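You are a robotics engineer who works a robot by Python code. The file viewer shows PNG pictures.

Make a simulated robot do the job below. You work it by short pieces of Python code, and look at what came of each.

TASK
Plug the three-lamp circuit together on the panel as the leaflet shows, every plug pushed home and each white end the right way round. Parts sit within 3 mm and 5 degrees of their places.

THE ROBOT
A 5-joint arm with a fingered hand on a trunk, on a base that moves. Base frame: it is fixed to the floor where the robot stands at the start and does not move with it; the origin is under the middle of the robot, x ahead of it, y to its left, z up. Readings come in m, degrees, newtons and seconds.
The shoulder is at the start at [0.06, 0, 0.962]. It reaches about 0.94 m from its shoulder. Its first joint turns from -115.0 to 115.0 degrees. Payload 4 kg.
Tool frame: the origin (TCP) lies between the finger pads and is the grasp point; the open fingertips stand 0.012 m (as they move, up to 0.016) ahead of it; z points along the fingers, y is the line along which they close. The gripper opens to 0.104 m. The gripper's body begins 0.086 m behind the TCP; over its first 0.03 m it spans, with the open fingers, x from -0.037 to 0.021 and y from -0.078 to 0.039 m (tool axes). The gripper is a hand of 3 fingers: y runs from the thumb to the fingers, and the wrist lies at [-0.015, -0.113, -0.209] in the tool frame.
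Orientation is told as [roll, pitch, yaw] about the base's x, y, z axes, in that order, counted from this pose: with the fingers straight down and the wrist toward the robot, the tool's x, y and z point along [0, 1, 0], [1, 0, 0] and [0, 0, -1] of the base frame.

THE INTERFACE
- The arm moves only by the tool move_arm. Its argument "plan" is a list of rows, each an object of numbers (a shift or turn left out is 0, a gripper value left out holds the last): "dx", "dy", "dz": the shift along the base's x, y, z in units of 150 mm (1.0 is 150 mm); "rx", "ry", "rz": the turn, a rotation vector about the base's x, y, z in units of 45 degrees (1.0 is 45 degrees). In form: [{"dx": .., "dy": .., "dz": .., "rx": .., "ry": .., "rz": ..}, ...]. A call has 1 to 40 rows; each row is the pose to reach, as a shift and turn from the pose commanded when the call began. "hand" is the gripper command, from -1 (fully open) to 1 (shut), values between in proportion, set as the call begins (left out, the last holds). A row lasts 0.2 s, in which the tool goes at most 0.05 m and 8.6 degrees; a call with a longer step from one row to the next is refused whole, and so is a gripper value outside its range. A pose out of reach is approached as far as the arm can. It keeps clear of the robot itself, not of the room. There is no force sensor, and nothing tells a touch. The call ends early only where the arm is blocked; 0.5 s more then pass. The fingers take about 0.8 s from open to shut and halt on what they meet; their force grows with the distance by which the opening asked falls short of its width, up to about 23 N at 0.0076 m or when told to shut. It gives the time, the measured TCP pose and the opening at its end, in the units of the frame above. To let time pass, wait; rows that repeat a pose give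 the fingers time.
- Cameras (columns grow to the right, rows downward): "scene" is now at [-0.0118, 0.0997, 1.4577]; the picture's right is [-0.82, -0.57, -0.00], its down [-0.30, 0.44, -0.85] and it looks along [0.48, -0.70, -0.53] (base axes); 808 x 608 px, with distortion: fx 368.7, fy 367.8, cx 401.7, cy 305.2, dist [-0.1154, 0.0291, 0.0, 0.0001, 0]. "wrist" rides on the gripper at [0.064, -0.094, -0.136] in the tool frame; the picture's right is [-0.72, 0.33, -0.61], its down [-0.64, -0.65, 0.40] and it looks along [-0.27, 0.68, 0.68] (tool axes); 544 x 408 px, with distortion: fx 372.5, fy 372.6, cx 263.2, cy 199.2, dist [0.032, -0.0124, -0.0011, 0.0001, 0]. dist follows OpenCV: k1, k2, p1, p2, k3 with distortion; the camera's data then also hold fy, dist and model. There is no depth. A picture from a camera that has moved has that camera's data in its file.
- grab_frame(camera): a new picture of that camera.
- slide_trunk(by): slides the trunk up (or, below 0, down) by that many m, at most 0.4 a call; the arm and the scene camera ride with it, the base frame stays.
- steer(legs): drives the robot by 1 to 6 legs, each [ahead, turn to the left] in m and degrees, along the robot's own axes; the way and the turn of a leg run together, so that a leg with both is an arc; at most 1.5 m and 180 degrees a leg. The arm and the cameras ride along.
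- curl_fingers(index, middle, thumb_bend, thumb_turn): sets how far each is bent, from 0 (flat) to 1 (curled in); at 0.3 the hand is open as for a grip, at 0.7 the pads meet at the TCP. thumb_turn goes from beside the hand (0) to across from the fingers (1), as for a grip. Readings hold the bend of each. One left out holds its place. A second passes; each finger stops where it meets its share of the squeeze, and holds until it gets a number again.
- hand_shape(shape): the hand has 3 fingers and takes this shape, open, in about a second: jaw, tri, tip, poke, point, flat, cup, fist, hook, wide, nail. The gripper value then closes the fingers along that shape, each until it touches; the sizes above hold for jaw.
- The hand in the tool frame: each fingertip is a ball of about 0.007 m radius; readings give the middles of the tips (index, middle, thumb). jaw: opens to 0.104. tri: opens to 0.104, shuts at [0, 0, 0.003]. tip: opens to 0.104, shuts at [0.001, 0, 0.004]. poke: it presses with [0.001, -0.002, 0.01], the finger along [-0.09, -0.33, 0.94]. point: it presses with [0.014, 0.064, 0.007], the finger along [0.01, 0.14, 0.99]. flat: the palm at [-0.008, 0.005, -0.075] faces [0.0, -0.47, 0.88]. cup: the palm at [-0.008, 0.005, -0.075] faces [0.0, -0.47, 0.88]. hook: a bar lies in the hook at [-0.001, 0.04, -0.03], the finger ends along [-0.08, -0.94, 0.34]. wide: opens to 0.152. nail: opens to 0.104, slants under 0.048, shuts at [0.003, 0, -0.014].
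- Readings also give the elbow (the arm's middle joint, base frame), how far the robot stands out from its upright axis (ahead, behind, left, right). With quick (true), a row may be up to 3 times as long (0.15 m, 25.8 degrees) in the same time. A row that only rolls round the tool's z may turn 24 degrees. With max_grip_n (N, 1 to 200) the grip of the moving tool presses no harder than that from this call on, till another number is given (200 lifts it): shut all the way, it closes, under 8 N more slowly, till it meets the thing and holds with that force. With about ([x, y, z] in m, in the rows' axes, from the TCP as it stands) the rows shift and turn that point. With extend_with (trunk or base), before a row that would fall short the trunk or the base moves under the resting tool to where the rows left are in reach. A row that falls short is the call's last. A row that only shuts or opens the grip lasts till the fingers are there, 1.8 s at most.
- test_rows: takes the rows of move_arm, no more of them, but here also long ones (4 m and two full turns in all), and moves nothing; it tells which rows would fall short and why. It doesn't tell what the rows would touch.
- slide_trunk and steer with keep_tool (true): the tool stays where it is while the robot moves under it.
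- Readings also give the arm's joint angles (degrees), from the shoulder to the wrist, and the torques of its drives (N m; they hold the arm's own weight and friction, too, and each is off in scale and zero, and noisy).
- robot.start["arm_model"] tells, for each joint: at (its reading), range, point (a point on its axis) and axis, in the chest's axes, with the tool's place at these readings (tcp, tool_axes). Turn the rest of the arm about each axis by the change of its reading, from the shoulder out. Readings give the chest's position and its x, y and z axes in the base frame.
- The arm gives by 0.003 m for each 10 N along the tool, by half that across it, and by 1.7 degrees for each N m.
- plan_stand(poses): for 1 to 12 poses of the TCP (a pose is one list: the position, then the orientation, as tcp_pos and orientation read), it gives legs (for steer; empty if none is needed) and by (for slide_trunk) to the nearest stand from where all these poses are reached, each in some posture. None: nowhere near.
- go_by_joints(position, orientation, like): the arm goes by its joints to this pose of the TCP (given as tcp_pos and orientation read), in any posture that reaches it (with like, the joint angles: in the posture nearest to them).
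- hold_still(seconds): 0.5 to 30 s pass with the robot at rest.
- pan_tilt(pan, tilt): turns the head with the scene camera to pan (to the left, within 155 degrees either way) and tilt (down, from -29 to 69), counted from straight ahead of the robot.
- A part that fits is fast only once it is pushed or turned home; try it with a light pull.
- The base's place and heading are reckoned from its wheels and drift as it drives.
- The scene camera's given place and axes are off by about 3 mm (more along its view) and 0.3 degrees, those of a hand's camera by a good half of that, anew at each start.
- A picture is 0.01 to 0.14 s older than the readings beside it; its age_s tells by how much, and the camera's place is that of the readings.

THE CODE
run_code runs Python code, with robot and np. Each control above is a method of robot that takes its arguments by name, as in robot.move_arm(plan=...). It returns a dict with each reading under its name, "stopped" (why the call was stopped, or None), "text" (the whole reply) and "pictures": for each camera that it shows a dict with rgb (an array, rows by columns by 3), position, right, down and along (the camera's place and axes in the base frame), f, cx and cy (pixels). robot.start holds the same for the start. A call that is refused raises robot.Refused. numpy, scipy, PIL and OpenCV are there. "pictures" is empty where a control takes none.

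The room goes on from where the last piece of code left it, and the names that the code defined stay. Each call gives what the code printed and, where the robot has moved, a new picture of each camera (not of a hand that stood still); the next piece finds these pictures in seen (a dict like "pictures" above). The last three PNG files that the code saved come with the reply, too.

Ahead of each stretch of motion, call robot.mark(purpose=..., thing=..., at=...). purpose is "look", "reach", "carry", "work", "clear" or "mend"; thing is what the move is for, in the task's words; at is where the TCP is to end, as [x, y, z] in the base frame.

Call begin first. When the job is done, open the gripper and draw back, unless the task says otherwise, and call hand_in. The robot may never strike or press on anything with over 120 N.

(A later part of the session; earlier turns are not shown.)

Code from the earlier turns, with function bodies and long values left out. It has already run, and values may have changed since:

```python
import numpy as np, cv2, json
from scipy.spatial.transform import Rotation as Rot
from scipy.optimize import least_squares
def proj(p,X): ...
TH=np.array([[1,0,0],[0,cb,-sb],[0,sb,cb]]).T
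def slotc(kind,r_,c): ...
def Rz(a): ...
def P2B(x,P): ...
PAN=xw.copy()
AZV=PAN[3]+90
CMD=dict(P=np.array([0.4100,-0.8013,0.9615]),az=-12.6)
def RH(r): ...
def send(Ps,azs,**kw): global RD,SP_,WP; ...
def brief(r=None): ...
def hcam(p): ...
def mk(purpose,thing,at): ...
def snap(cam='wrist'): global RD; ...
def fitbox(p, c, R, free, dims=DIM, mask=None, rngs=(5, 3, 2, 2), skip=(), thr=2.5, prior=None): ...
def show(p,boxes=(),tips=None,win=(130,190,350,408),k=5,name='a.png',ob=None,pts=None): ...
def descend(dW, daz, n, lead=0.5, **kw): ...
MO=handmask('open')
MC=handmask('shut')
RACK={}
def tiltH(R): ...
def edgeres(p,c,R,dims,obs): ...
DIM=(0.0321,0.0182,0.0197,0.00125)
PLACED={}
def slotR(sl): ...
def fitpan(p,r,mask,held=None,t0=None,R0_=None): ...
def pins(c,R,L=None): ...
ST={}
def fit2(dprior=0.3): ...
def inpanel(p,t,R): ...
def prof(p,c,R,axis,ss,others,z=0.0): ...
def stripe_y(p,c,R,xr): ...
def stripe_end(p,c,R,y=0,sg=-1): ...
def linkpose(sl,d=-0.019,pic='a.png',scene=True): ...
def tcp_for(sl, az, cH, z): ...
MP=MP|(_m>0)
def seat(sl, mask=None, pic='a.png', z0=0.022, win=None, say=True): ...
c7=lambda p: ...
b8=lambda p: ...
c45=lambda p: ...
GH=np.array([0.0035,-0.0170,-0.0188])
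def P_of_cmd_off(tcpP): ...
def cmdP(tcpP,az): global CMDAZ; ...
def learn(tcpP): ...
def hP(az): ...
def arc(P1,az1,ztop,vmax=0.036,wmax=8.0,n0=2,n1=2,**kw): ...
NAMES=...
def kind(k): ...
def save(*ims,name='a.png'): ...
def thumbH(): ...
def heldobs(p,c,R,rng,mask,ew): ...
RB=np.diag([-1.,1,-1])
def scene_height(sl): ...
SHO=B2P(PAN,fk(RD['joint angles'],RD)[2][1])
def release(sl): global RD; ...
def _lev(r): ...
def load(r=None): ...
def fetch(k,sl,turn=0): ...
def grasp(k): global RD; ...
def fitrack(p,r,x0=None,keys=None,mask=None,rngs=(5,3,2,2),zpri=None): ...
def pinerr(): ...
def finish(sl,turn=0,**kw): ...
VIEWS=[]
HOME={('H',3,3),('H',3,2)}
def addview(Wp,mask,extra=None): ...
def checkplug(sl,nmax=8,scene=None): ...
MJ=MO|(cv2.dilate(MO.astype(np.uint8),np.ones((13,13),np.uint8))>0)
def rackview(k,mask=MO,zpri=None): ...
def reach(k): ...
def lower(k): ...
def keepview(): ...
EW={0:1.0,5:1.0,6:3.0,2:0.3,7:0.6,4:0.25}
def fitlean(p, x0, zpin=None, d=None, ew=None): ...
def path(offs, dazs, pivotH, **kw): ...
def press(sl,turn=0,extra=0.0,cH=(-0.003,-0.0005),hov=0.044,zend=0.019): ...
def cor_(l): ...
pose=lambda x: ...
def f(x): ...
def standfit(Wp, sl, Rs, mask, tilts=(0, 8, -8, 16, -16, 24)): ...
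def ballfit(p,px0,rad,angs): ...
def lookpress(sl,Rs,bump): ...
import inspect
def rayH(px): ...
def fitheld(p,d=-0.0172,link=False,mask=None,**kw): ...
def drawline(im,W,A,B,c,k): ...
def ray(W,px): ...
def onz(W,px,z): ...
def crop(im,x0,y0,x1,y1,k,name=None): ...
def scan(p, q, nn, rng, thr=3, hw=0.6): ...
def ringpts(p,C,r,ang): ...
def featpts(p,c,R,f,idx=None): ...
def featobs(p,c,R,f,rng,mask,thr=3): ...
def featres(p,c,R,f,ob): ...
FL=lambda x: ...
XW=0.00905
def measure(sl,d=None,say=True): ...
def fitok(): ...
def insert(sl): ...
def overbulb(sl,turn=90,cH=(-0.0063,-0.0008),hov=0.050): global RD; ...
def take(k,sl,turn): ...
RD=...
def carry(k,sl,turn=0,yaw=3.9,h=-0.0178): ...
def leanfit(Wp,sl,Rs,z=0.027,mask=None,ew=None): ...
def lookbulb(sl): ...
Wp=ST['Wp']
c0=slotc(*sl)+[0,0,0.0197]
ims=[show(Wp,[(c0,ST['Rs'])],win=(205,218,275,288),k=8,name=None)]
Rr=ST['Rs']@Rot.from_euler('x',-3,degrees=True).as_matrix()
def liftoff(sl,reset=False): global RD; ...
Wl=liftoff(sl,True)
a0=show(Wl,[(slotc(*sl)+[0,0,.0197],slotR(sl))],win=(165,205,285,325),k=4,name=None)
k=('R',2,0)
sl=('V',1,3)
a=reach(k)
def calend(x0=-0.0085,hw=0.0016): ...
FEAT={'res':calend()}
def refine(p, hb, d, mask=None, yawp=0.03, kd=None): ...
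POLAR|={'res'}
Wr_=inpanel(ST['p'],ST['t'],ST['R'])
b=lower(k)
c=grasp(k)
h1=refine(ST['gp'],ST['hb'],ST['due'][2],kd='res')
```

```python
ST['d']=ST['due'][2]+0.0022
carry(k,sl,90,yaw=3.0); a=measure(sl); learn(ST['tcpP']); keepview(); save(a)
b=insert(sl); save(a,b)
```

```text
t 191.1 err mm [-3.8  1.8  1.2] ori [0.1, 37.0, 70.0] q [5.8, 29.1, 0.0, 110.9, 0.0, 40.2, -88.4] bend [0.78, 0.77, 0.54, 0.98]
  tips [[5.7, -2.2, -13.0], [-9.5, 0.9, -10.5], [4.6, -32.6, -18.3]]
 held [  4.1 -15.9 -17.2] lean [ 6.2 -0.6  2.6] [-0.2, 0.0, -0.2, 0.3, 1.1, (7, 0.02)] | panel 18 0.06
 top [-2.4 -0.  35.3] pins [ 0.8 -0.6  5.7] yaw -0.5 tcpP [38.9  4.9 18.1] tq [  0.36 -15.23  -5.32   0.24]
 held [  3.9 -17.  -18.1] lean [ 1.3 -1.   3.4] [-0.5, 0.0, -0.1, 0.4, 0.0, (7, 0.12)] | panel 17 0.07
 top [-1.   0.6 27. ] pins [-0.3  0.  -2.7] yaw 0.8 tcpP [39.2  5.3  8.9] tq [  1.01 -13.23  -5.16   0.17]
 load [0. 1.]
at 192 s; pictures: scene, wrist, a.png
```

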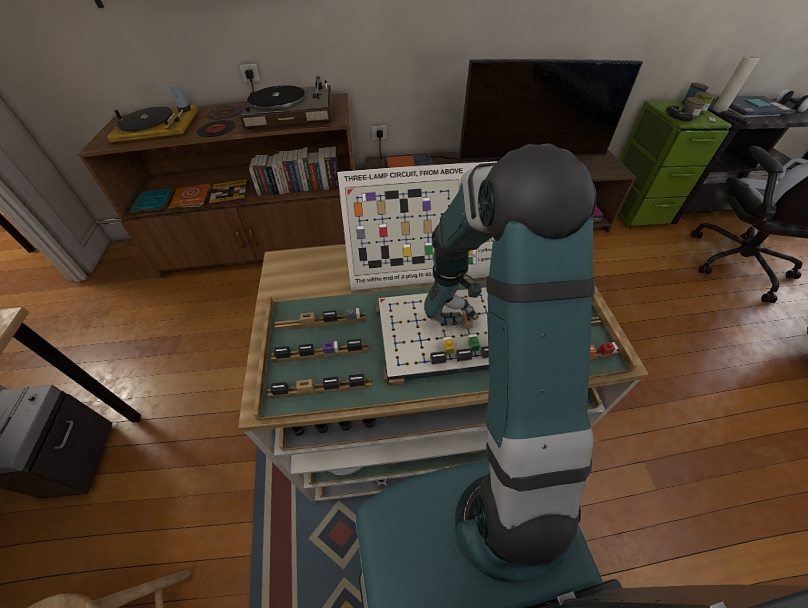

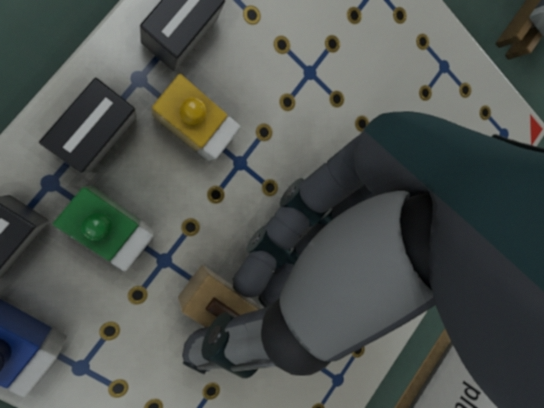

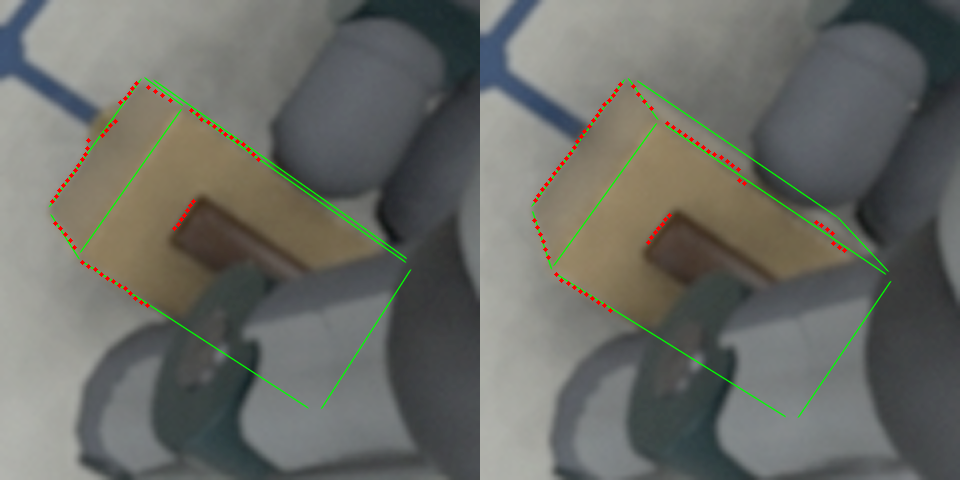

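```python
def release(sl,up=0.026):
    global RD
    nm=NAMES[ST['kind']]
    mk('clear',nm+' standing in its sockets',P2B(PAN,ST['tcpP']+[0,0,up]))
    RD=robot.curl_fingers(thumb_bend=0.42,thumb_turn=0.97)
    descend(RH(RD)@np.array([0,0.002,-up]),0,2,lead=0.5,max_grip_n=200)
    PLACED[sl]=ST['kind']
    p,_=snap(); t,R,i=fitpan(p,RD,MO); Wp=inpanel(p,t,R)
    Rs=Rz(round((np.degrees(np.arctan2(ST['RP'][1,0],ST['RP'][0,0])))/90)*90)
    c,Rr,x,ob=leanfit(Wp,sl,Rs,0.027,MO,{0:1.5,5:1,6:1.5,2:.5,7:.5})
    ST.update(p=p,t=t,R=R,tcpP=R.T@(-t),stand=(c,Rr),Rs=Rs,lean=x); e=edgeres(Wp,c,Rr,DIM,ob); ST['sres']=np.median(abs(e))
    print(' stands: top',((c-slotc(*sl))*1000).round(1),'lean,play',x.round(1),'res',round(ST['sres'],2),len(ob),'tcpP',(ST['tcpP']*1000).round(1))
    return show(Wp,[(c,Rr)],win=(160,220,290,350),k=3.7,name=None,ob=ob)
def press(sl,turn=0,extra=0.0,cH=(-0.003,-0.0005),hov=0.048,zend=0.019):
    az=AZV+turn; g=np.r_[(slotc(*sl)-hP(az)@np.r_[cH,0])[:2],hov+extra]; off=(ST['stand'][0]-slotc(*sl))*[.7,.7,0]
    rad=(g-SHO)*[1,1,0]; rad/=np.linalg.norm(rad); comp=-0.0025*rad+0.0018*hP(az)[:,1]
    mk('work','press the '+NAMES[PLACED[sl]]+' home',P2B(PAN,np.r_[g[:2],0.026+extra]))
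    t0=ST['tcpP']; W=lambda P:CMD['P']+Rz(PAN[3])@(P-t0); a0=CMD['az']
    Ps=[W(np.r_[(t0+(g+off-t0)*u)[:2],t0[2]+(g[2]-t0[2])*w]) for u,w in ((0.1,.75),(.6,1),(1,.85))]; As=[a0+(az-a0)*u for u in(.1,.6,1)]
    for z,c in ((0.0392,0),(0.0328,.3),(0.0265,.65),(0.0215,.9),(zend,1)):
        Ps.append(W(np.r_[(g+comp*c+off*(1-c))[:2],z+extra-0.001])); As.append(az)
    send(Ps,As,hand=1); brief()
    p,_=snap(); t,R,i=fitpan(p,RD,MP); Wp=inpanel(p,t,R); tp=(np.array(RD['fingertips'])@TH-t)@R-slotc(*sl)
    ST.update(p=p,t=t,R=R,tcpP=R.T@(-t),Wp=Wp,tp=tp,F=load())
    print(' tips over slot',(tp*1000).round(1).tolist(),'tcpP',(ST['tcpP']*1000).round(1),'tq',np.array(RD['joint torques'])[[0,1,3,5]],'load',ST['F'].round(0))
    return show(Wp,[(slotc(*sl)+[0,0,.0197],slotR(sl))],win=(180,215,290,325),k=4.4,name=None)
def finish2(sl,turn,**kw):
    assert np.hypot(*pinerr()[:2])<0.0009 and np.hypot(*ST['top'][:2])<0.0028, 'pins'
    b=release(sl); save(b)
    assert np.abs(ST['stand'][0]-slotc(*sl))[:2].max()<0.003 and ST['sres']<.5, 'stand'
    c=press(sl,turn,**kw); save(b,c); return b,c
finish2(sl,90,extra=0.001)
print({s:checkplug(s) for s in [('V',2,4),('V',2,3),('V',2,2)]})
```

```text
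stands: top [ 0.6  0.4 27. ] lean,play [1.2 0.8 0.  0. ] res 0.17 89 tcpP [38.3  5.  34.8]
t 196.5 err mm [-0.2  6.  13.2] ori [-0.6, 37.1, 72.6] q [7.2, 26.5, 0.0, 113.2, 0.0, 39.9, -92.7] bend [0.73, 0.74, 0.7, 1.0]
  tips [[5.2, -4.9, -3.5], [-9.9, -5.5, -4.9], [-1.4, -14.0, -5.4]]
 tips over slot [[-3.1, -9.5, 32.4], [-2.4, 5.6, 33.9], [6.1, -3.0, 34.4]] tcpP [49.1 -4.3 28.9] tq [ 4.58 -3.02  1.   -0.21] load [ 1. 22.]
{('V', 2, 4): {'gap': np.float64(0.2), 'sd': np.float64(0.18), 'xy': [0.0, -0.6], 'turn': [0.2, -0.9, 0.1], 'views': 5}, ('V', 2, 3): {'gap': np.float64(-0.2), 'sd': np.float64(0.38), 'xy': [-0.1, -0.3], 'turn': [-1.4, -0.8, -0.1], 'views': 4}, ('V', 2, 2): {'gap': np.float64(-0.8), 'sd': np.float64(0.53), 'xy': [-0.2, 0.1], 'turn': [1.2, -0.7, -0.0], 'views': 2}}
at 196 s; pictures: scene, wrist, a.png
```

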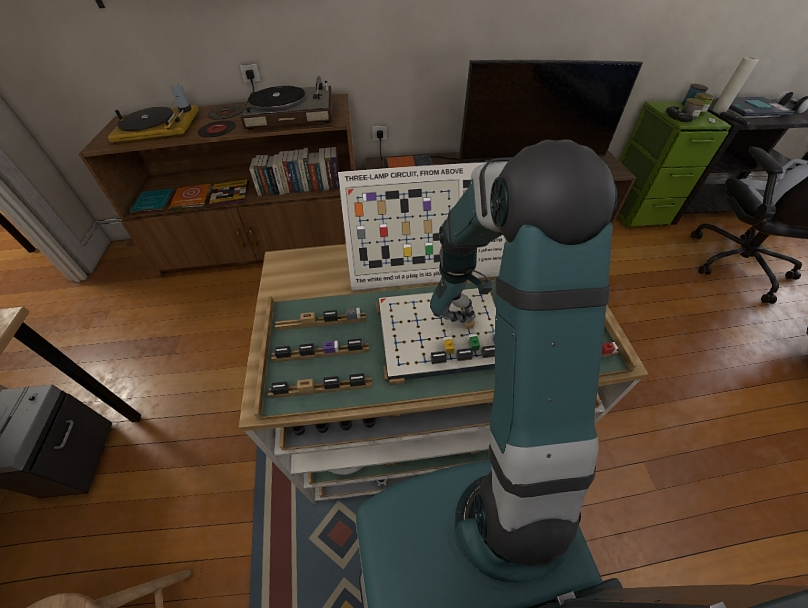

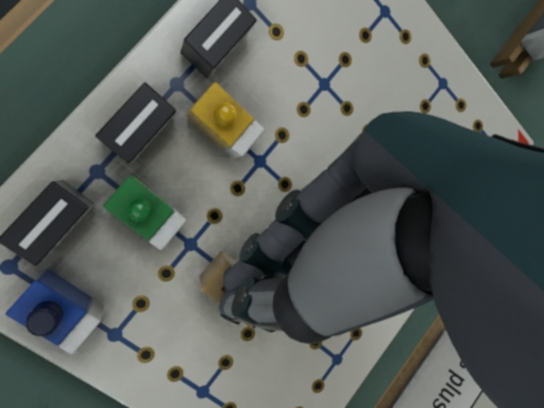

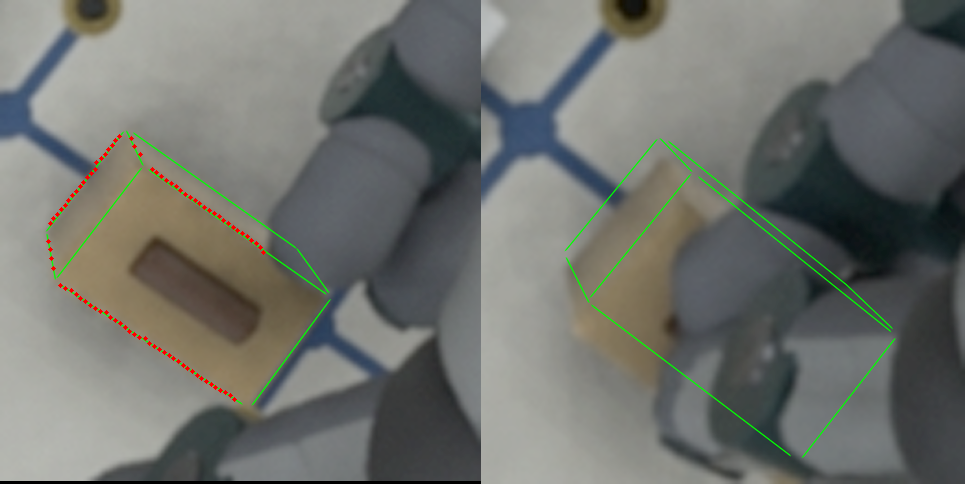

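```python
def lookp(sl,bump=0.0,mask=None):
    p,_=snap(); t,R,i=fitpan(p,RD,MP); Wp=inpanel(p,t,R); tp=(np.array(RD['fingertips'])@TH-t)@R-slotc(*sl)
    ST.update(p=p,t=t,R=R,tcpP=R.T@(-t),Wp=Wp,tp=tp,F=load()); z=float(np.clip(tp[:2,2].mean()-0.0067-bump,0.0197,0.027))
    c,Rr,x,ob=leanfit(Wp,sl,ST['Rs'],z,mask); ST['lean']=x; ST['ptop']=c-slotc(*sl)
    print(' lean,play',x.round(1),'top',(ST['ptop']*1000).round(1),'tips',(tp*1000).round(1).tolist(),'tcpP',(ST['tcpP']*1000).round(1),'tq',np.array(RD['joint torques'])[[0,1,3,5]],ST['F'].round(0))
    return np.hstack([show(Wp,[],win=(185,225,285,325),k=4.5,name=None),show(Wp,[(c,Rr)],win=(185,225,285,325),k=4.5,name=None)])
a=lookp(sl)
mk('mend','resistor: upright it and press it home',P2B(PAN,ST['tcpP']+[-0.004,0,-0.005]))
path([(-2,0.3,2.0),(-4.5,0.8,2.5)],[0,0],[0,0,0]); brief()
b=lookp(sl); save(a,b)
```

```text
lean,play [ 5.7  2.3 -0.1 -0.9] top [ 2.7  0.2 26.3] tips [[-3.1, -9.5, 32.4], [-2.4, 5.6, 33.9], [6.1, -3.0, 34.4]] tcpP [49.1 -4.3 28.9] tq [ 4.58 -3.02  1.   -0.21] [ 1. 22.]
t 197.2 err mm [-1.   1.9  4.6] ori [-0.3, 36.9, 72.8] q [6.9, 26.9, 0.0, 113.1, 0.0, 39.8, -92.4] bend [0.73, 0.74, 0.7, 1.0]
  tips [[5.0, -4.4, -2.0], [-10.3, -5.2, -1.9], [-1.1, -13.3, -4.5]]
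 lean,play [ 1.9  0.6 -0.1 -0.1] top [ 0.9  0.2 20. ] tips [[-4.7, -8.5, 26.8], [-3.8, 6.8, 26.7], [4.2, -2.4, 29.3]] tcpP [48.  -3.5 24.8] tq [ 1.96 -8.38 -2.51  0.43] [2. 9.]
at 197 s; pictures: scene, wrist, a.png
```

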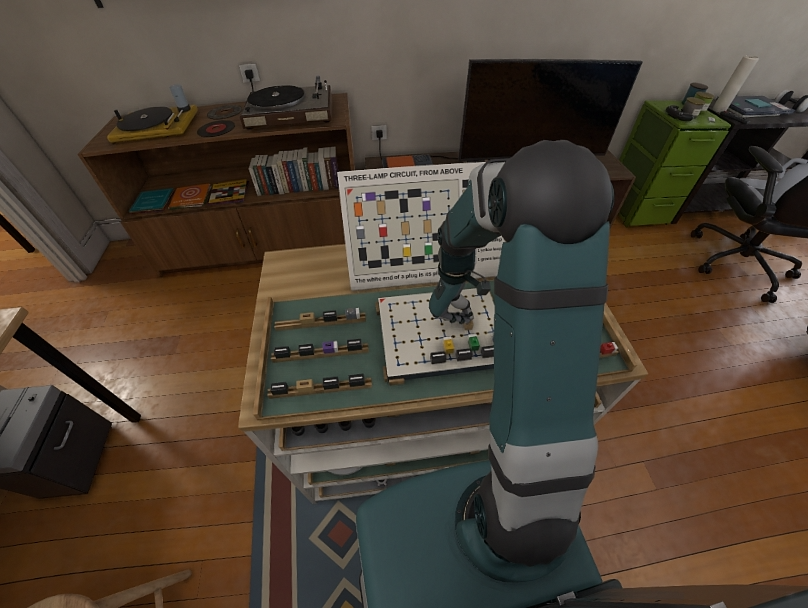

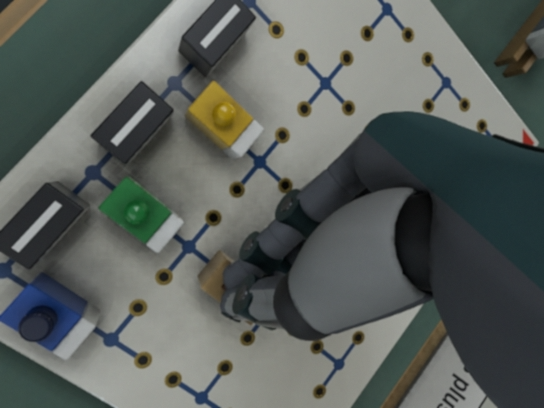

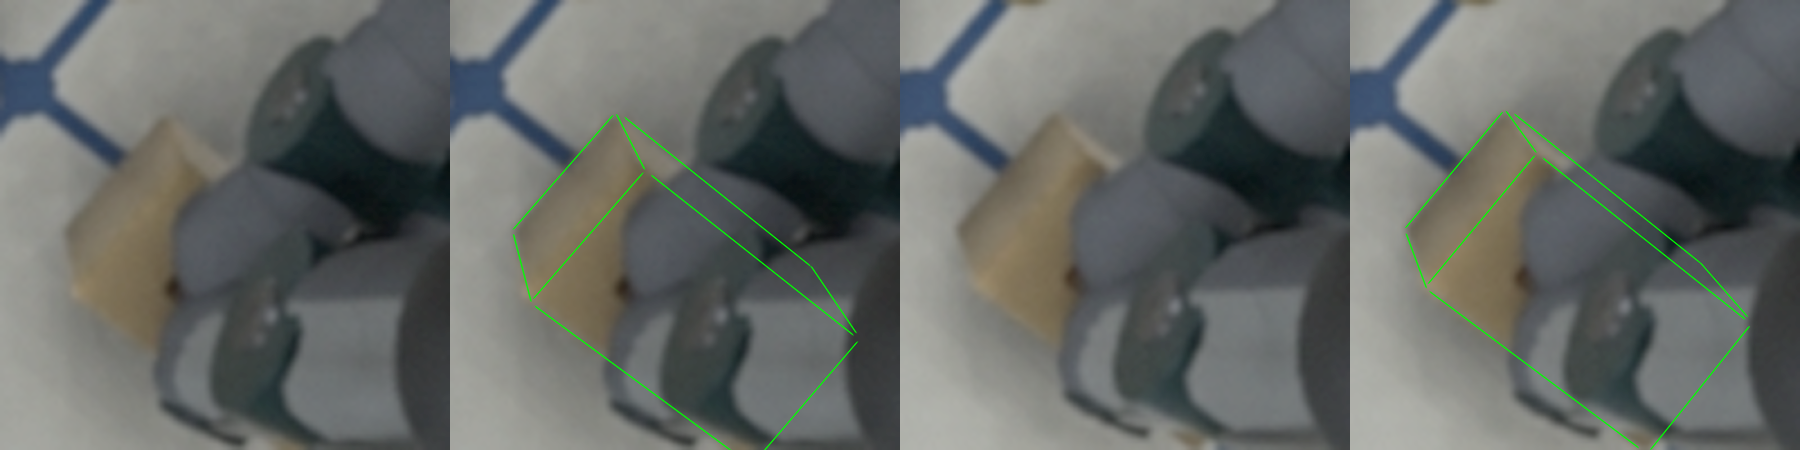

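```python
path([(-0.4,-0.4,-3.5),(-0.7,-0.9,-6.5)],[0,0],[0,0,0]); brief()
save(lookp(sl))
```

```text
t 197.9 err mm [-2.3  3.3 10.6] ori [-0.6, 37.0, 72.5] q [6.7, 27.3, 0.0, 113.2, 0.0, 39.1, -92.2] bend [0.73, 0.74, 0.7, 1.0]
  tips [[4.2, -6.0, -3.8], [-9.6, -5.2, -3.1], [-1.8, -13.0, -4.8]]
 lean,play [ 0.1  0.9 -0.  -0.2] top [ 0.1  0.2 19.7] tips [[-4.9, -8.0, 26.6], [-5.6, 5.8, 26.0], [2.1, -2.0, 27.7]] tcpP [46.1 -3.7 22.9] tq [ 1.46 -2.89  1.6   0.19] [ 2. 22.]
at 198 s; pictures: scene, wrist, a.png
```

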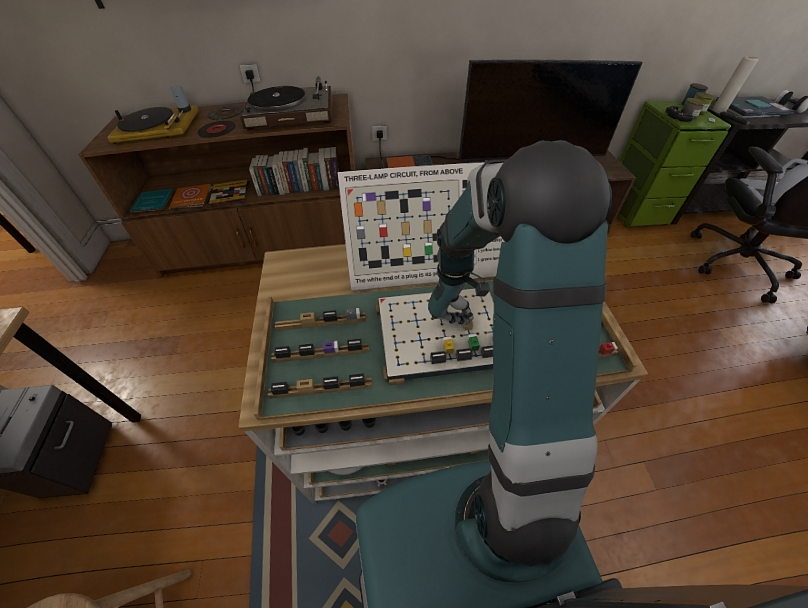

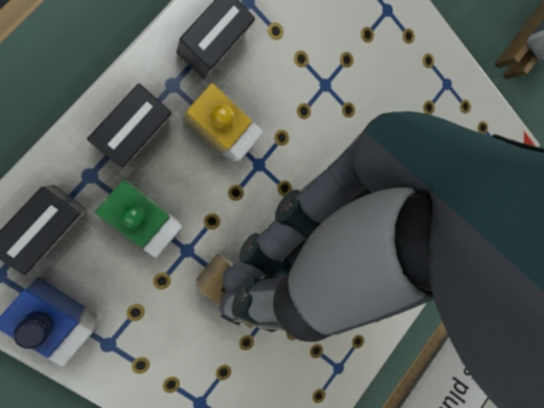

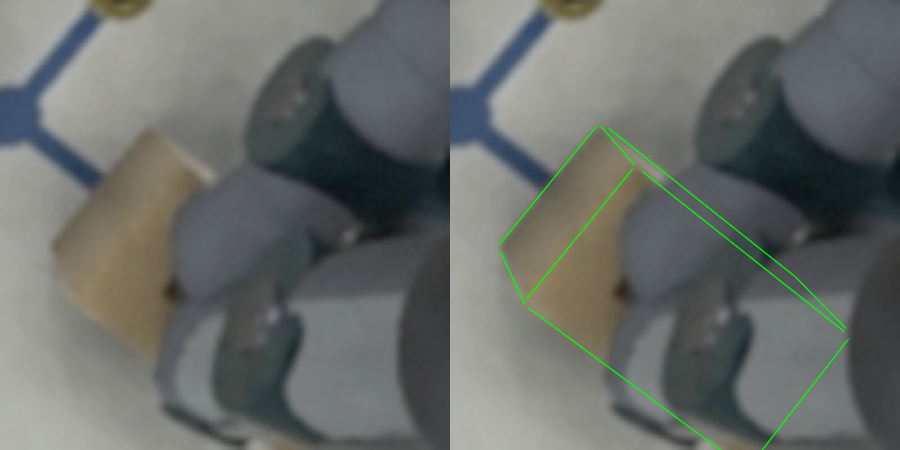

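```python
def pick(k,gx=0.004):
    GH[0]=gx; print(kind(k))
    a=reach(k); save(a); addview(inpanel(ST['p'],ST['t'],ST['R']),MO)
    assert np.abs(ST['rk'][2]['x'][:2]).max()<0.003 and abs(ST['rk'][0][2]-0.0175)<0.004 and RD['bend'][0]>0.765,'hover'
    if kind(k)=='fuse': FEAT['fuse']=calend(); POLAR.add('fuse')
    b=lower(k); save(a,b)
    assert abs(ST['due'][2]+0.019)<0.0016 and RD['bend'][2]>0.38 and abs(ST['due'][1]+0.0172)<0.0015,'lowered'
    c=grasp(k); save(a,b,c)
    assert -34.4<thumbH()[1]<-29.5 and RD['bend'][2]>0.515,'thumb'
    ST['d']=ST['due'][2]+0.0022; return c
def bring(k,sl,turn,yaw=3.0):
    carry(k,sl,turn,yaw=yaw); a=measure(sl); learn(ST['tcpP']); keepview(); return a
liftoff(sl)
k=('R',0,2); sl=('V',0,3)
c=pick(k); a=bring(k,sl,90); save(c,a)
```

```text
diode
t 203.6 err mm [-3.   2.   1.7] ori [0.2, 37.1, -20.0] q [36.1, 59.3, 0.0, 53.5, 0.0, 67.2, -28.7] bend [0.79, 0.77, 0.47, 0.97]
  tips [[4.7, -1.9, -15.4], [-9.9, 1.6, -10.4], [4.1, -38.4, -23.3]]
 rack fit [ 1.  -0.8  0.4  0.1] 106 0 0.28 | plug [  3.3 -18.9  17.2] own shift [0.  0.1] lean [-0.1  0.2  3.3] 86 0.23
t 205.1 err mm [-2.7  0.9 -0.3] ori [0.0, 37.0, -20.0] q [36.2, 61.8, 0.0, 54.7, 0.0, 63.5, -28.8] bend [0.79, 0.77, 0.44, 0.97]
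  tips [[4.7, -1.9, -15.4], [-9.9, 1.6, -10.4], [3.4, -40.5, -26.2]]
 rack fit [-0.4 -2.1  2.6 -0.1] 84 0 0.22 | due [  3.6 -18.1 -18.6] seen [  3.4 -18.3 -18.6] lean [-1.4 -0.2  2.7] load [ 0. -2.]
t 206.4 err mm [-2.6  0.6  1.7] ori [0.0, 37.0, -20.0] q [36.2, 61.8, 0.0, 54.7, 0.0, 63.5, -28.9] bend [0.78, 0.77, 0.51, 0.98]
  tips [[4.8, -0.6, -13.1], [-9.9, 1.6, -10.4], [3.0, -32.3, -20.0]]
 in rack: held [  4.1 -17.2 -18.6] lean [-0.9  0.   1.4] [0.1, 0.0, -0.0, -0.9, 0.7, 0.5]
Traceback (most recent call last):
  File "code131", line 15, in <module>
    c=pick(k); a=bring(k,sl,90); save(c,a)
  File "code131", line 9, in pick
    assert -34.4<thumbH()[1]<-29.5 and RD['bend'][2]>0.515,'thumb'
           ^^^^^^^^^^^^^^^^^^^^^^^^^^^^^^^^^^^^^^^^^^^^^^^
AssertionError: thumb
at 206 s; pictures: scene, wrist, a.png
```

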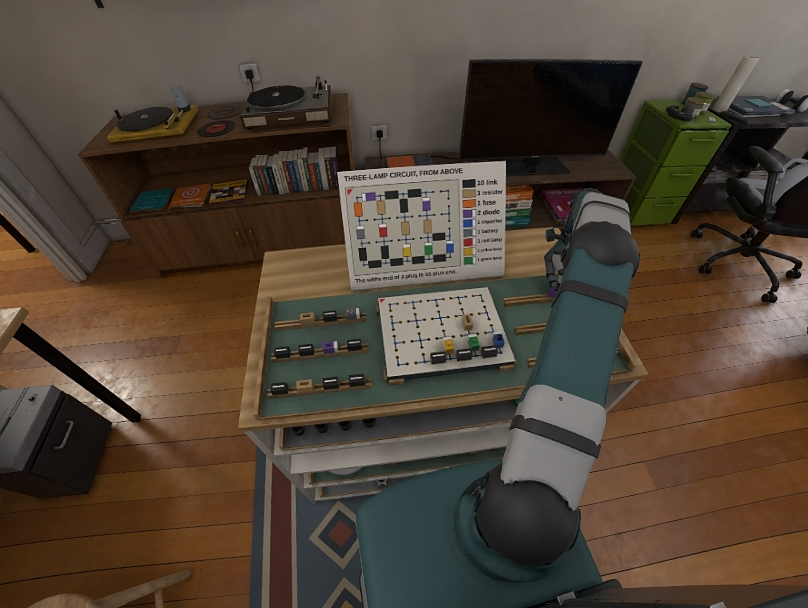

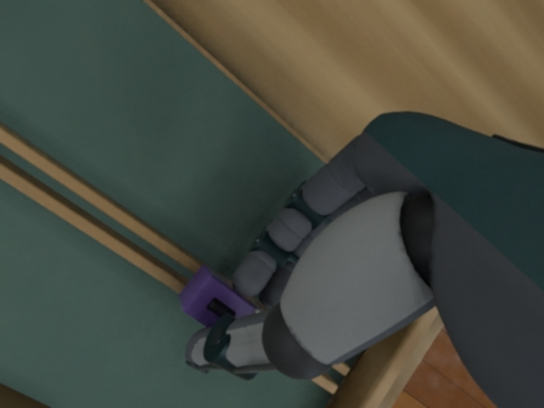

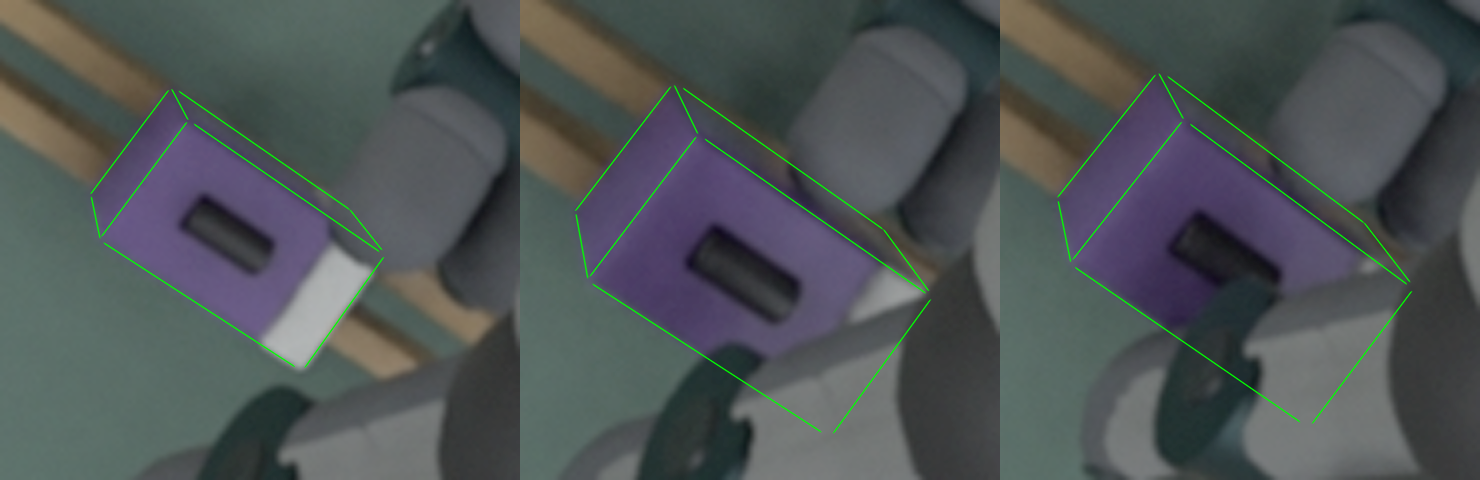

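```python
def calend(x0=-0.0085,hw=0.0016,W=None,c=None,R=None):
    if W is None: W=hcam(ST['p']); c,R=ST['rk'][:2]
    x=np.array([x0*1e3]); F=lambda x:('line',np.array([x[0]*1e-3,-hw,0]),np.array([x[0]*1e-3,hw,0]),7)
    for rng in (5,2.5):
        ob=featobs(W,c,R,F(x),rng,MO,5); x=least_squares(lambda x:featres(W,c,R,F(x),ob),x,loss='soft_l1',f_scale=.3).x
    print('end at',x,len(ob),featres(W,c,R,F(x),ob).round(2)); return x[0]*1e-3
Wh=VIEWS[-1][0]; bb=fitbox(Wh,RACK[k],np.eye(3),(0,1,5),dims=DIM,mask=MO,rngs=(3,2,2),skip=(3,))
FEAT['diode']=calend(-0.009,W=Wh,c=bb[0],R=bb[1])
h1=refine(ST['gp'],ST['hb'],ST['due'][2],kd='diode'); print((h1[0]*1000).round(1),tiltH(h1[1]),h1[2]['per'])
ST['d']=ST['due'][2]+0.0022
a=bring(k,sl,90,yaw=2.0); save(a)
```

```text
end at [-8.9502] 7 [-0.01  0.09  0.11  0.1   0.03 -0.11 -0.26]
[  4.1 -17.2 -18.6] [-0.8 -0.1  1.3] {0: 0.4, 5: -0.0, 6: 0.0, 2: -0.8, 7: 0.7, 'w': (7, 0.14)}
t 210.4 err mm [-3.   2.4 -0.7] ori [0.1, 37.0, 70.8] q [5.6, 36.2, 0.0, 98.1, 0.0, 45.6, -89.1] bend [0.78, 0.76, 0.52, 0.97]
  tips [[5.2, -2.6, -13.3], [-10.0, 2.7, -9.5], [4.8, -32.4, -19.9]]
 held [  4.7 -16.7 -16.4] lean [ 3.6 -0.3 -1. ] [-0.2, 0.0, -0.1, 0.4, 0.6, (7, 0.07)] | panel 24 0.12
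 top [-1.8 -0.4 34. ] pins [ 0.1 -0.6  4.4] yaw -3.3 tcpP [38.7 62.  17.6] tq [  0.79 -16.8   -6.04   0.17]
at 210 s; pictures: scene, wrist, a.png
```

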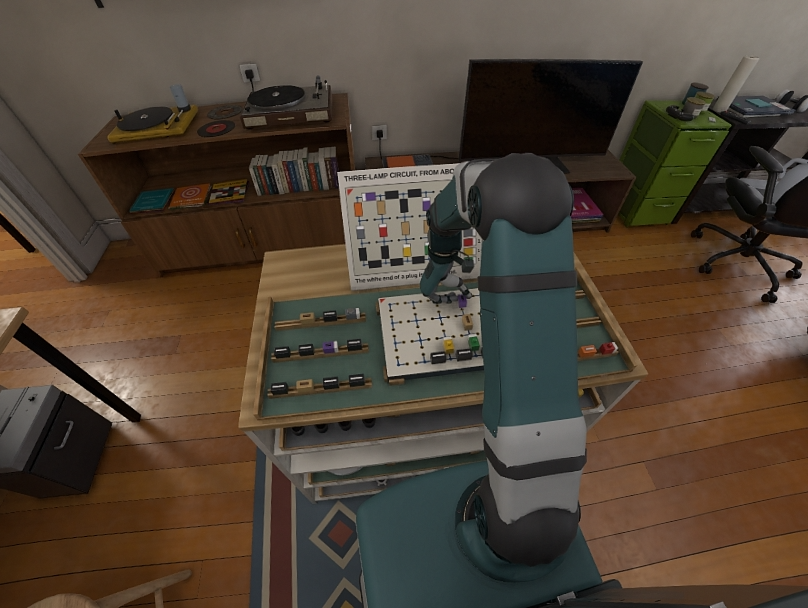

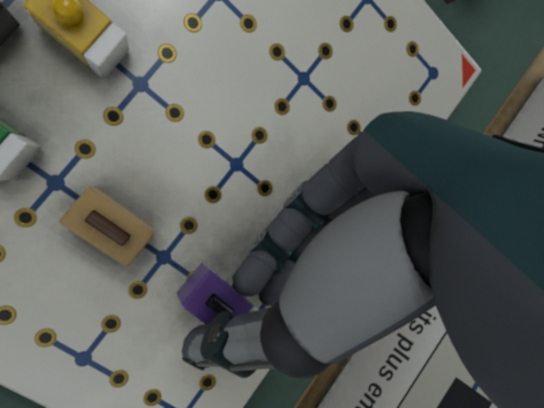

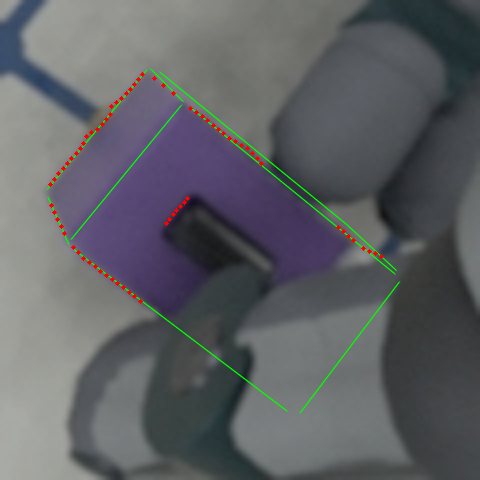

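```python
src=inspect.getsource(insert).replace("abs(ST['yaw'])>3 or","abs(ST['yaw'])>4.5 or"); exec(src)
def overplug(sl,turn,cH=(-0.0025,0.003),hov=0.054,hand=0.95):
    az=AZV+turn; g=np.r_[(slotc(*sl)-hP(az)@np.r_[cH,0])[:2],hov]; off=(ST['stand'][0]-slotc(*sl))*[1,1,0]
    mk('reach','the '+NAMES[PLACED[sl]]+', to press it home',P2B(PAN,g))
    t0=ST['tcpP']; W=lambda P:CMD['P']+Rz(PAN[3])@(P-t0); a0=CMD['az']
    send([W(np.r_[(t0+(g+off-t0)*u)[:2],t0[2]+(g[2]-t0[2])*w]) for u,w in ((0.1,.7),(.55,1),(.9,1),(1,.85))],[a0+(az-a0)*u for u in(.1,.55,.9,1)],hand=hand); brief()
    p,_=snap(); t,R,i=fitpan(p,RD,MP); Wp=inpanel(p,t,R); tp=(np.array(RD['fingertips'])@TH-t)@R-slotc(*sl)
    ST.update(p=p,t=t,R=R,tcpP=R.T@(-t),Wp=Wp,tp=tp); print(' tips over slot',(tp*1000).round(1).tolist(),'tcpP',(ST['tcpP']*1000).round(1),i['n'],i['rms'])
    return show(Wp,[ST['stand'][:2]],win=(170,205,300,335),k=3.7,name=None)
a=insert(sl); save(a)
assert np.hypot(*pinerr()[:2])<0.0009 and np.hypot(*ST['top'][:2])<0.0028, 'pins'
b=release(sl); save(a,b)
assert np.abs(ST['stand'][0]-slotc(*sl))[:2].max()<0.003 and ST['sres']<.5, 'stand'
c=overplug(sl,90); save(a,b,c)
```

```text
held [  4.6 -17.5 -16.2] lean [ 1.1 -0.4 -1.5] [-0.2, 0.0, -0.1, 0.6, -0.0, (7, 0.07)] | panel 23 0.11
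 top [-0.6  0.4 27. ] pins [-0.   0.2 -2.7] yaw -0.2 tcpP [38.8 61.6 10.8] tq [  1.16 -15.02  -4.83   0.26]
 load [1. 1.]
 stands: top [ 1.1  0.4 27. ] lean,play [1.7 0.3 0.3 0.2] res 0.18 97 tcpP [37.6 61.3 35.6]
t 214.6 err mm [-3.8  2.4  1.1] ori [-0.1, 36.9, 73.1] q [8.0, 31.7, 0.0, 99.2, 0.0, 48.9, -93.8] bend [0.69, 0.69, 0.68, 1.0]
  tips [[6.1, 4.6, 8.5], [-10.4, 3.9, 7.2], [-0.1, -10.1, -3.9]]
 tips over slot [[-1.0, -8.0, 43.1], [-0.3, 8.5, 44.5], [13.7, -1.8, 55.5]] tcpP [60.6 55.1 51.7] 27 0.07
at 215 s; pictures: scene, wrist, a.png
```

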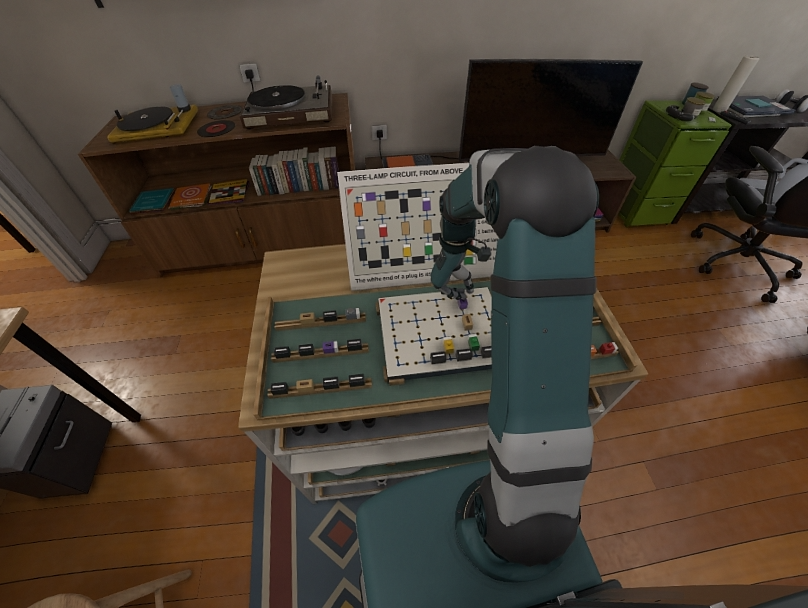

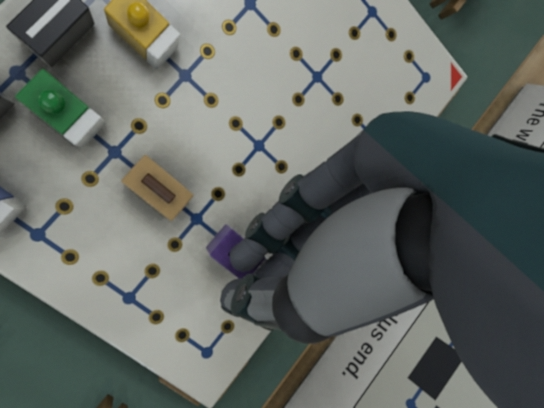

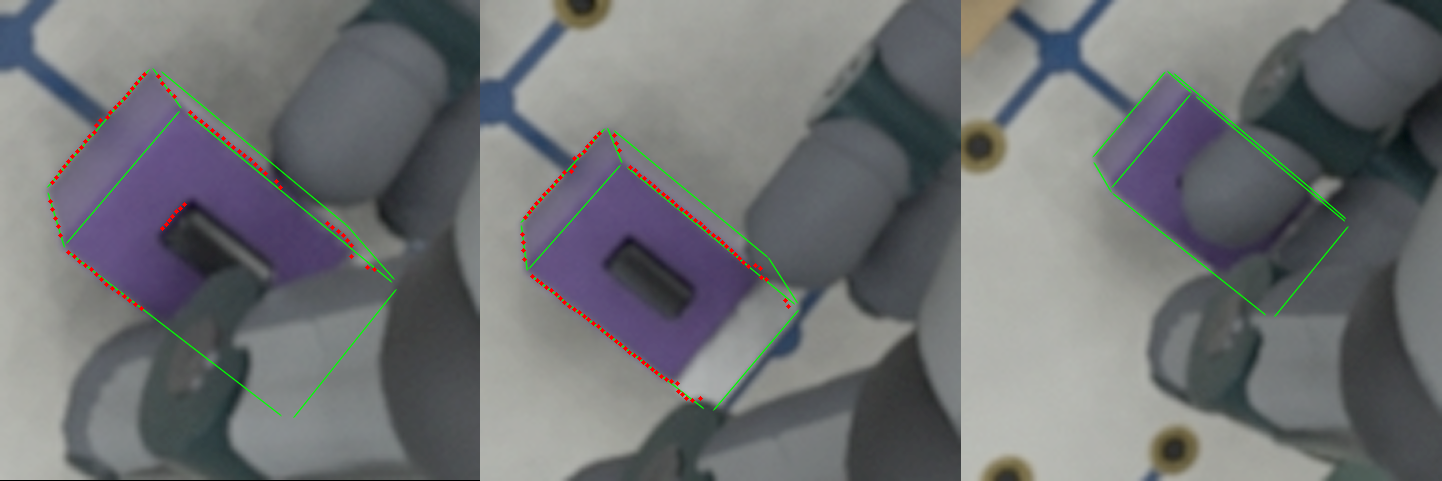

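```python
mk('work','press the diode home',P2B(PAN,ST['tcpP']+[0,0,-0.019]))
path([(1.0,0,-4),(1.5,0,-8),(1.0,-0.3,-12),(0.2,-0.8,-16)],[0]*4,[0,0,0]); brief()
save(lookp(sl,0.001))
```

```text
t 215.9 err mm [-3.1  1.6  4.9] ori [-0.2, 37.0, 72.9] q [8.0, 33.0, 0.0, 99.8, 0.0, 47.0, -93.8] bend [0.71, 0.7, 0.7, 1.0]
  tips [[5.0, 2.4, 6.2], [-11.2, 2.8, 6.7], [0.2, -10.0, -3.2]]
 lean,play [ 1.7 -1.2  0.  -0.3] top [ 0.8 -0.9 24.4] tips [[1.1, -7.2, 32.3], [0.7, 9.1, 31.9], [13.5, -2.4, 41.8]] tcpP [60.5 54.8 38.5] tq [  1.21 -11.96  -3.24   0.41] [2. 5.]
at 216 s; pictures: scene, wrist, a.png
```

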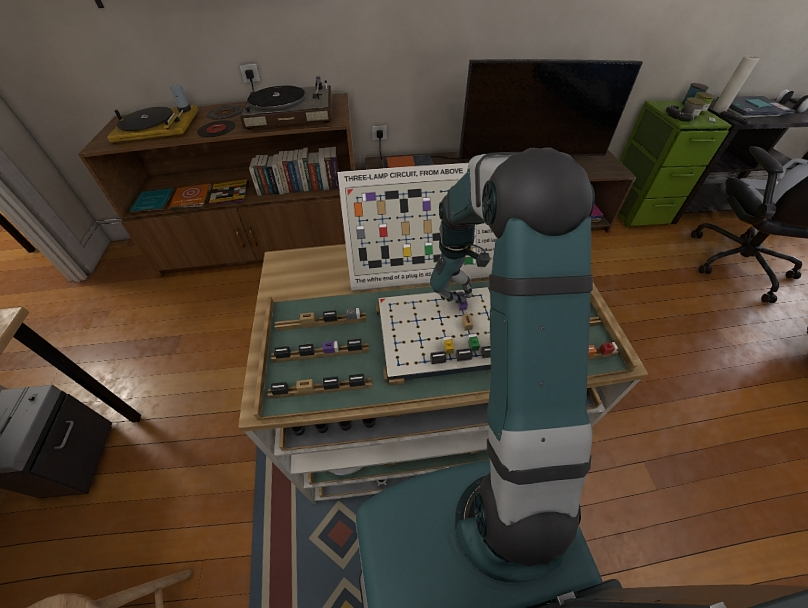

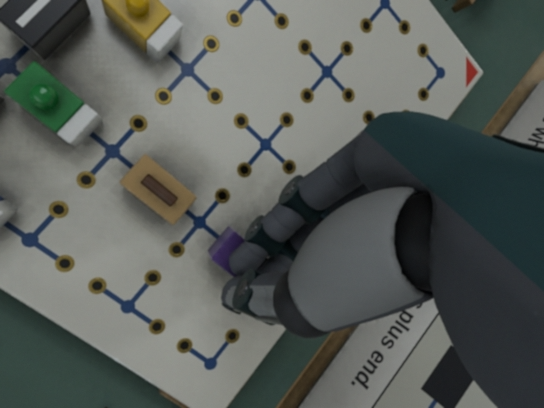

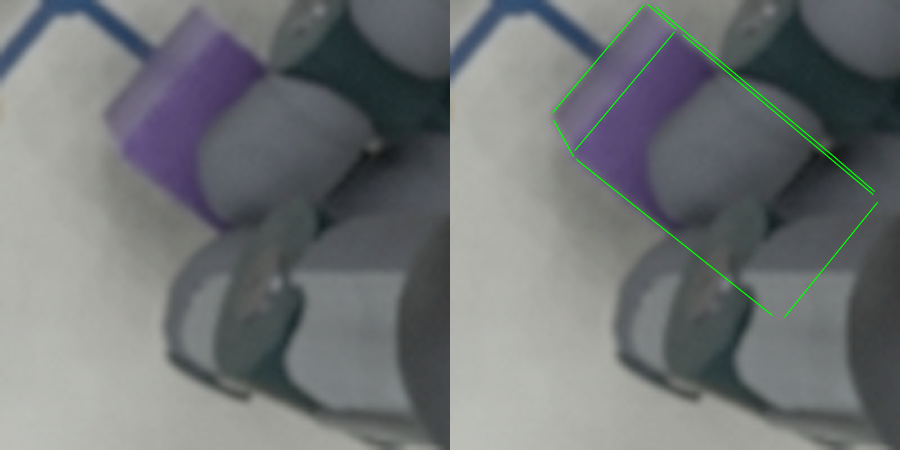

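```python
path([(-1.2,-0.6,-3.5),(-2.2,-1.2,-7),(-3.0,-1.7,-10.5),(-3.6,-2.1,-13.5)],[0]*4,[0,0,0]); brief()
save(lookp(sl,0.001))
```

```text
t 217.3 err mm [-1.5  0.9 10.4] ori [-1.1, 37.0, 72.5] q [7.6, 33.6, 0.0, 100.4, 0.0, 45.3, -93.3] bend [0.72, 0.71, 0.7, 1.0]
  tips [[4.7, -0.5, 1.8], [-11.0, 1.6, 3.9], [0.0, -10.8, -3.1]]
 lean,play [-0.8 -0.9 -0.2 -0.2] top [-0.5 -0.6 20.1] tips [[0.4, -7.1, 28.7], [-1.6, 8.7, 26.8], [10.8, -2.4, 33.7]] tcpP [57.  54.6 30.6] tq [-0.48 -2.85  4.06  1.86] [ 9. 21.]
at 217 s; pictures: scene, wrist, a.png
```

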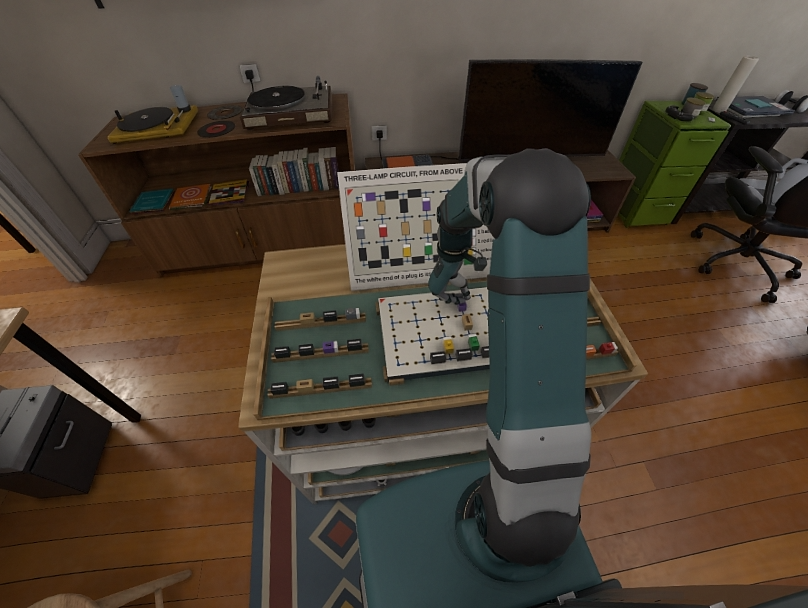

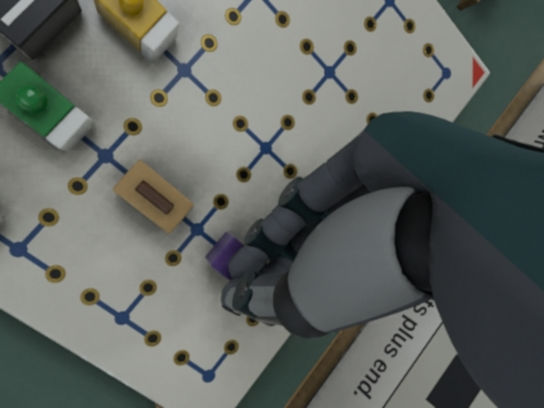

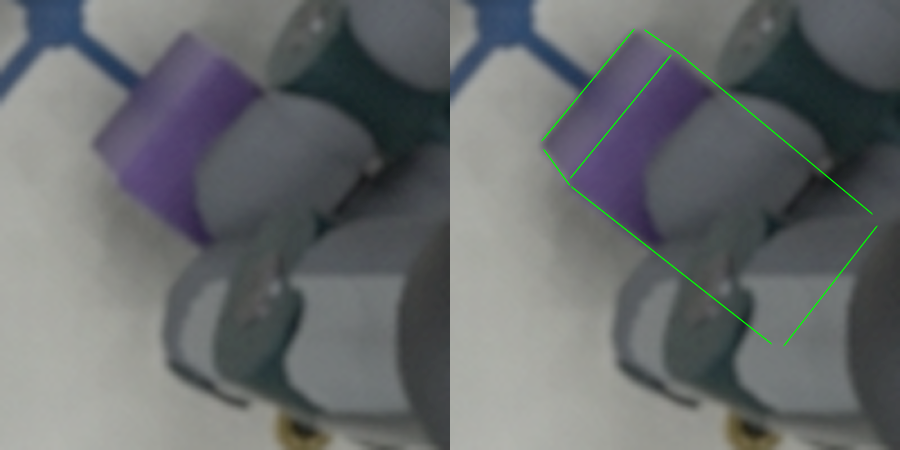

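```python
def press(sl,turn=0,bump=0.0,cH=(-0.0024,0.0042),hov=0.054):
    az=AZV+turn; g=np.r_[(slotc(*sl)-hP(az)@np.r_[cH,0])[:2],hov]; off=(ST['stand'][0]-slotc(*sl))*[1,1,0]
    rad=(g-SHO)*[1,1,0]; rad/=np.linalg.norm(rad); comp=-0.0018*rad+0.0034*hP(az)[:,1]
    mk('work','press the '+NAMES[PLACED[sl]]+' home',P2B(PAN,np.r_[g[:2],0.029+bump]))
    t0=ST['tcpP']; W=lambda P:CMD['P']+Rz(PAN[3])@(P-t0); a0=CMD['az']
    Ps=[W(np.r_[(t0+(g+off-t0)*u)[:2],t0[2]+(g[2]-t0[2])*w]) for u,w in ((0.1,.7),(.55,1),(.9,1),(1,.78))]; As=[a0+(az-a0)*u for u in(.1,.55,.9,1)]
    for s in (-4,0.5,5,9.5,14,18,21):
        Ps.append(W(np.r_[(g+comp*max(s,0)/21+off*np.clip(1-s/12,0,1))[:2],0.0411+bump-s*1e-3])); As.append(az)
    send(Ps,As,hand=0.95); brief()
    return lookp(sl,bump)
def pick(k,gx=0.004):
    GH[0]=gx; print(kind(k))
    a=reach(k); save(a); addview(inpanel(ST['p'],ST['t'],ST['R']),MO)
    assert np.abs(ST['rk'][2]['x'][:2]).max()<0.003 and abs(ST['rk'][0][2]-0.0175)<0.004 and RD['bend'][0]>0.765,'hover'
    if kind(k)=='fuse': FEAT['fuse']=calend(); POLAR.add('fuse')
    b=lower(k); save(a,b)
    assert abs(ST['due'][2]+0.019)<0.0016 and RD['bend'][2]>0.38 and abs(ST['due'][1]+0.0172)<0.0015,'lowered'
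    c=grasp(k); save(a,b,c)
    assert -34.0<thumbH()[1]<-29.5 and RD['bend'][2]>0.495,'thumb'
    ST['d']=ST['due'][2]+0.0022; return c
liftoff(sl)
k=('L',0,1); sl=('V',1,2)
c=pick(k); a=bring(k,sl,90,yaw=2.0); save(c,a)
```

```text
res
t 223.2 err mm [-3.4  1.2  1.7] ori [-0.1, 37.1, -20.2] q [-22.7, 52.9, 0.0, 65.8, 0.0, 61.5, 30.2] bend [0.78, 0.77, 0.47, 0.97]
  tips [[5.4, -1.6, -12.5], [-10.2, 0.5, -10.9], [4.1, -38.4, -24.3]]
 rack fit [ 1.   0.8 -0.5  0. ] 143 0 0.19 | plug [  3.6 -17.5  15.7] own shift [-0.  -0.1] lean [-0.1 -0.1  3.3] 82 0.13
t 224.4 err mm [-3.6  1.8  1.4] ori [-0.1, 37.3, -20.2] q [-22.7, 55.6, 0.0, 66.6, 0.0, 57.9, 30.2] bend [0.78, 0.77, 0.43, 0.97]
  tips [[5.4, -1.6, -12.5], [-10.2, 0.5, -10.9], [4.0, -41.5, -27.7]]
 rack fit [ 1.4 -0.6  0.2  0.5] 103 0 0.25 | due [  3.8 -17.4 -18.4] seen [  3.4 -17.6 -18.4] lean [-3.7 -1.4  3.2] load [ 0. -1.]
t 225.7 err mm [-3.9  1.8  3. ] ori [-0.1, 37.2, -20.1] q [-22.7, 55.5, 0.0, 66.7, 0.0, 58.0, 30.2] bend [0.78, 0.77, 0.54, 0.98]
  tips [[5.5, -0.0, -11.8], [-10.2, 0.5, -10.9], [2.4, -32.4, -17.4]]
 in rack: held [  3.9 -16.1 -18.4] lean [-0.1 -0.8  2.9] [0.1, 0.1, -0.0, -0.8, -0.3, 0.2]
t 229.7 err mm [-3.5  2.2  1.3] ori [0.1, 37.1, 70.9] q [-1.5, 29.0, 0.0, 110.7, 0.0, 40.3, -82.0] bend [0.78, 0.77, 0.55, 0.98]
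  tips [[5.5, -0.0, -11.8], [-10.2, 0.5, -10.9], [2.4, -32.4, -17.4]]
 held [  3.9 -15.7 -16.2] lean [ 3.  -0.5  3.9] [-0.2, 0.1, -0.1, 0.5, 0.4, (7, 0.07)] | panel 14 0.14
 top [-2.8 -0.5 35.4] pins [-1.2 -0.9  5.7] yaw 1.6 tcpP [-18.3   4.   19.2] tq [  0.51 -15.15  -5.53   0.18]
at 230 s; pictures: scene, wrist, a.png
```

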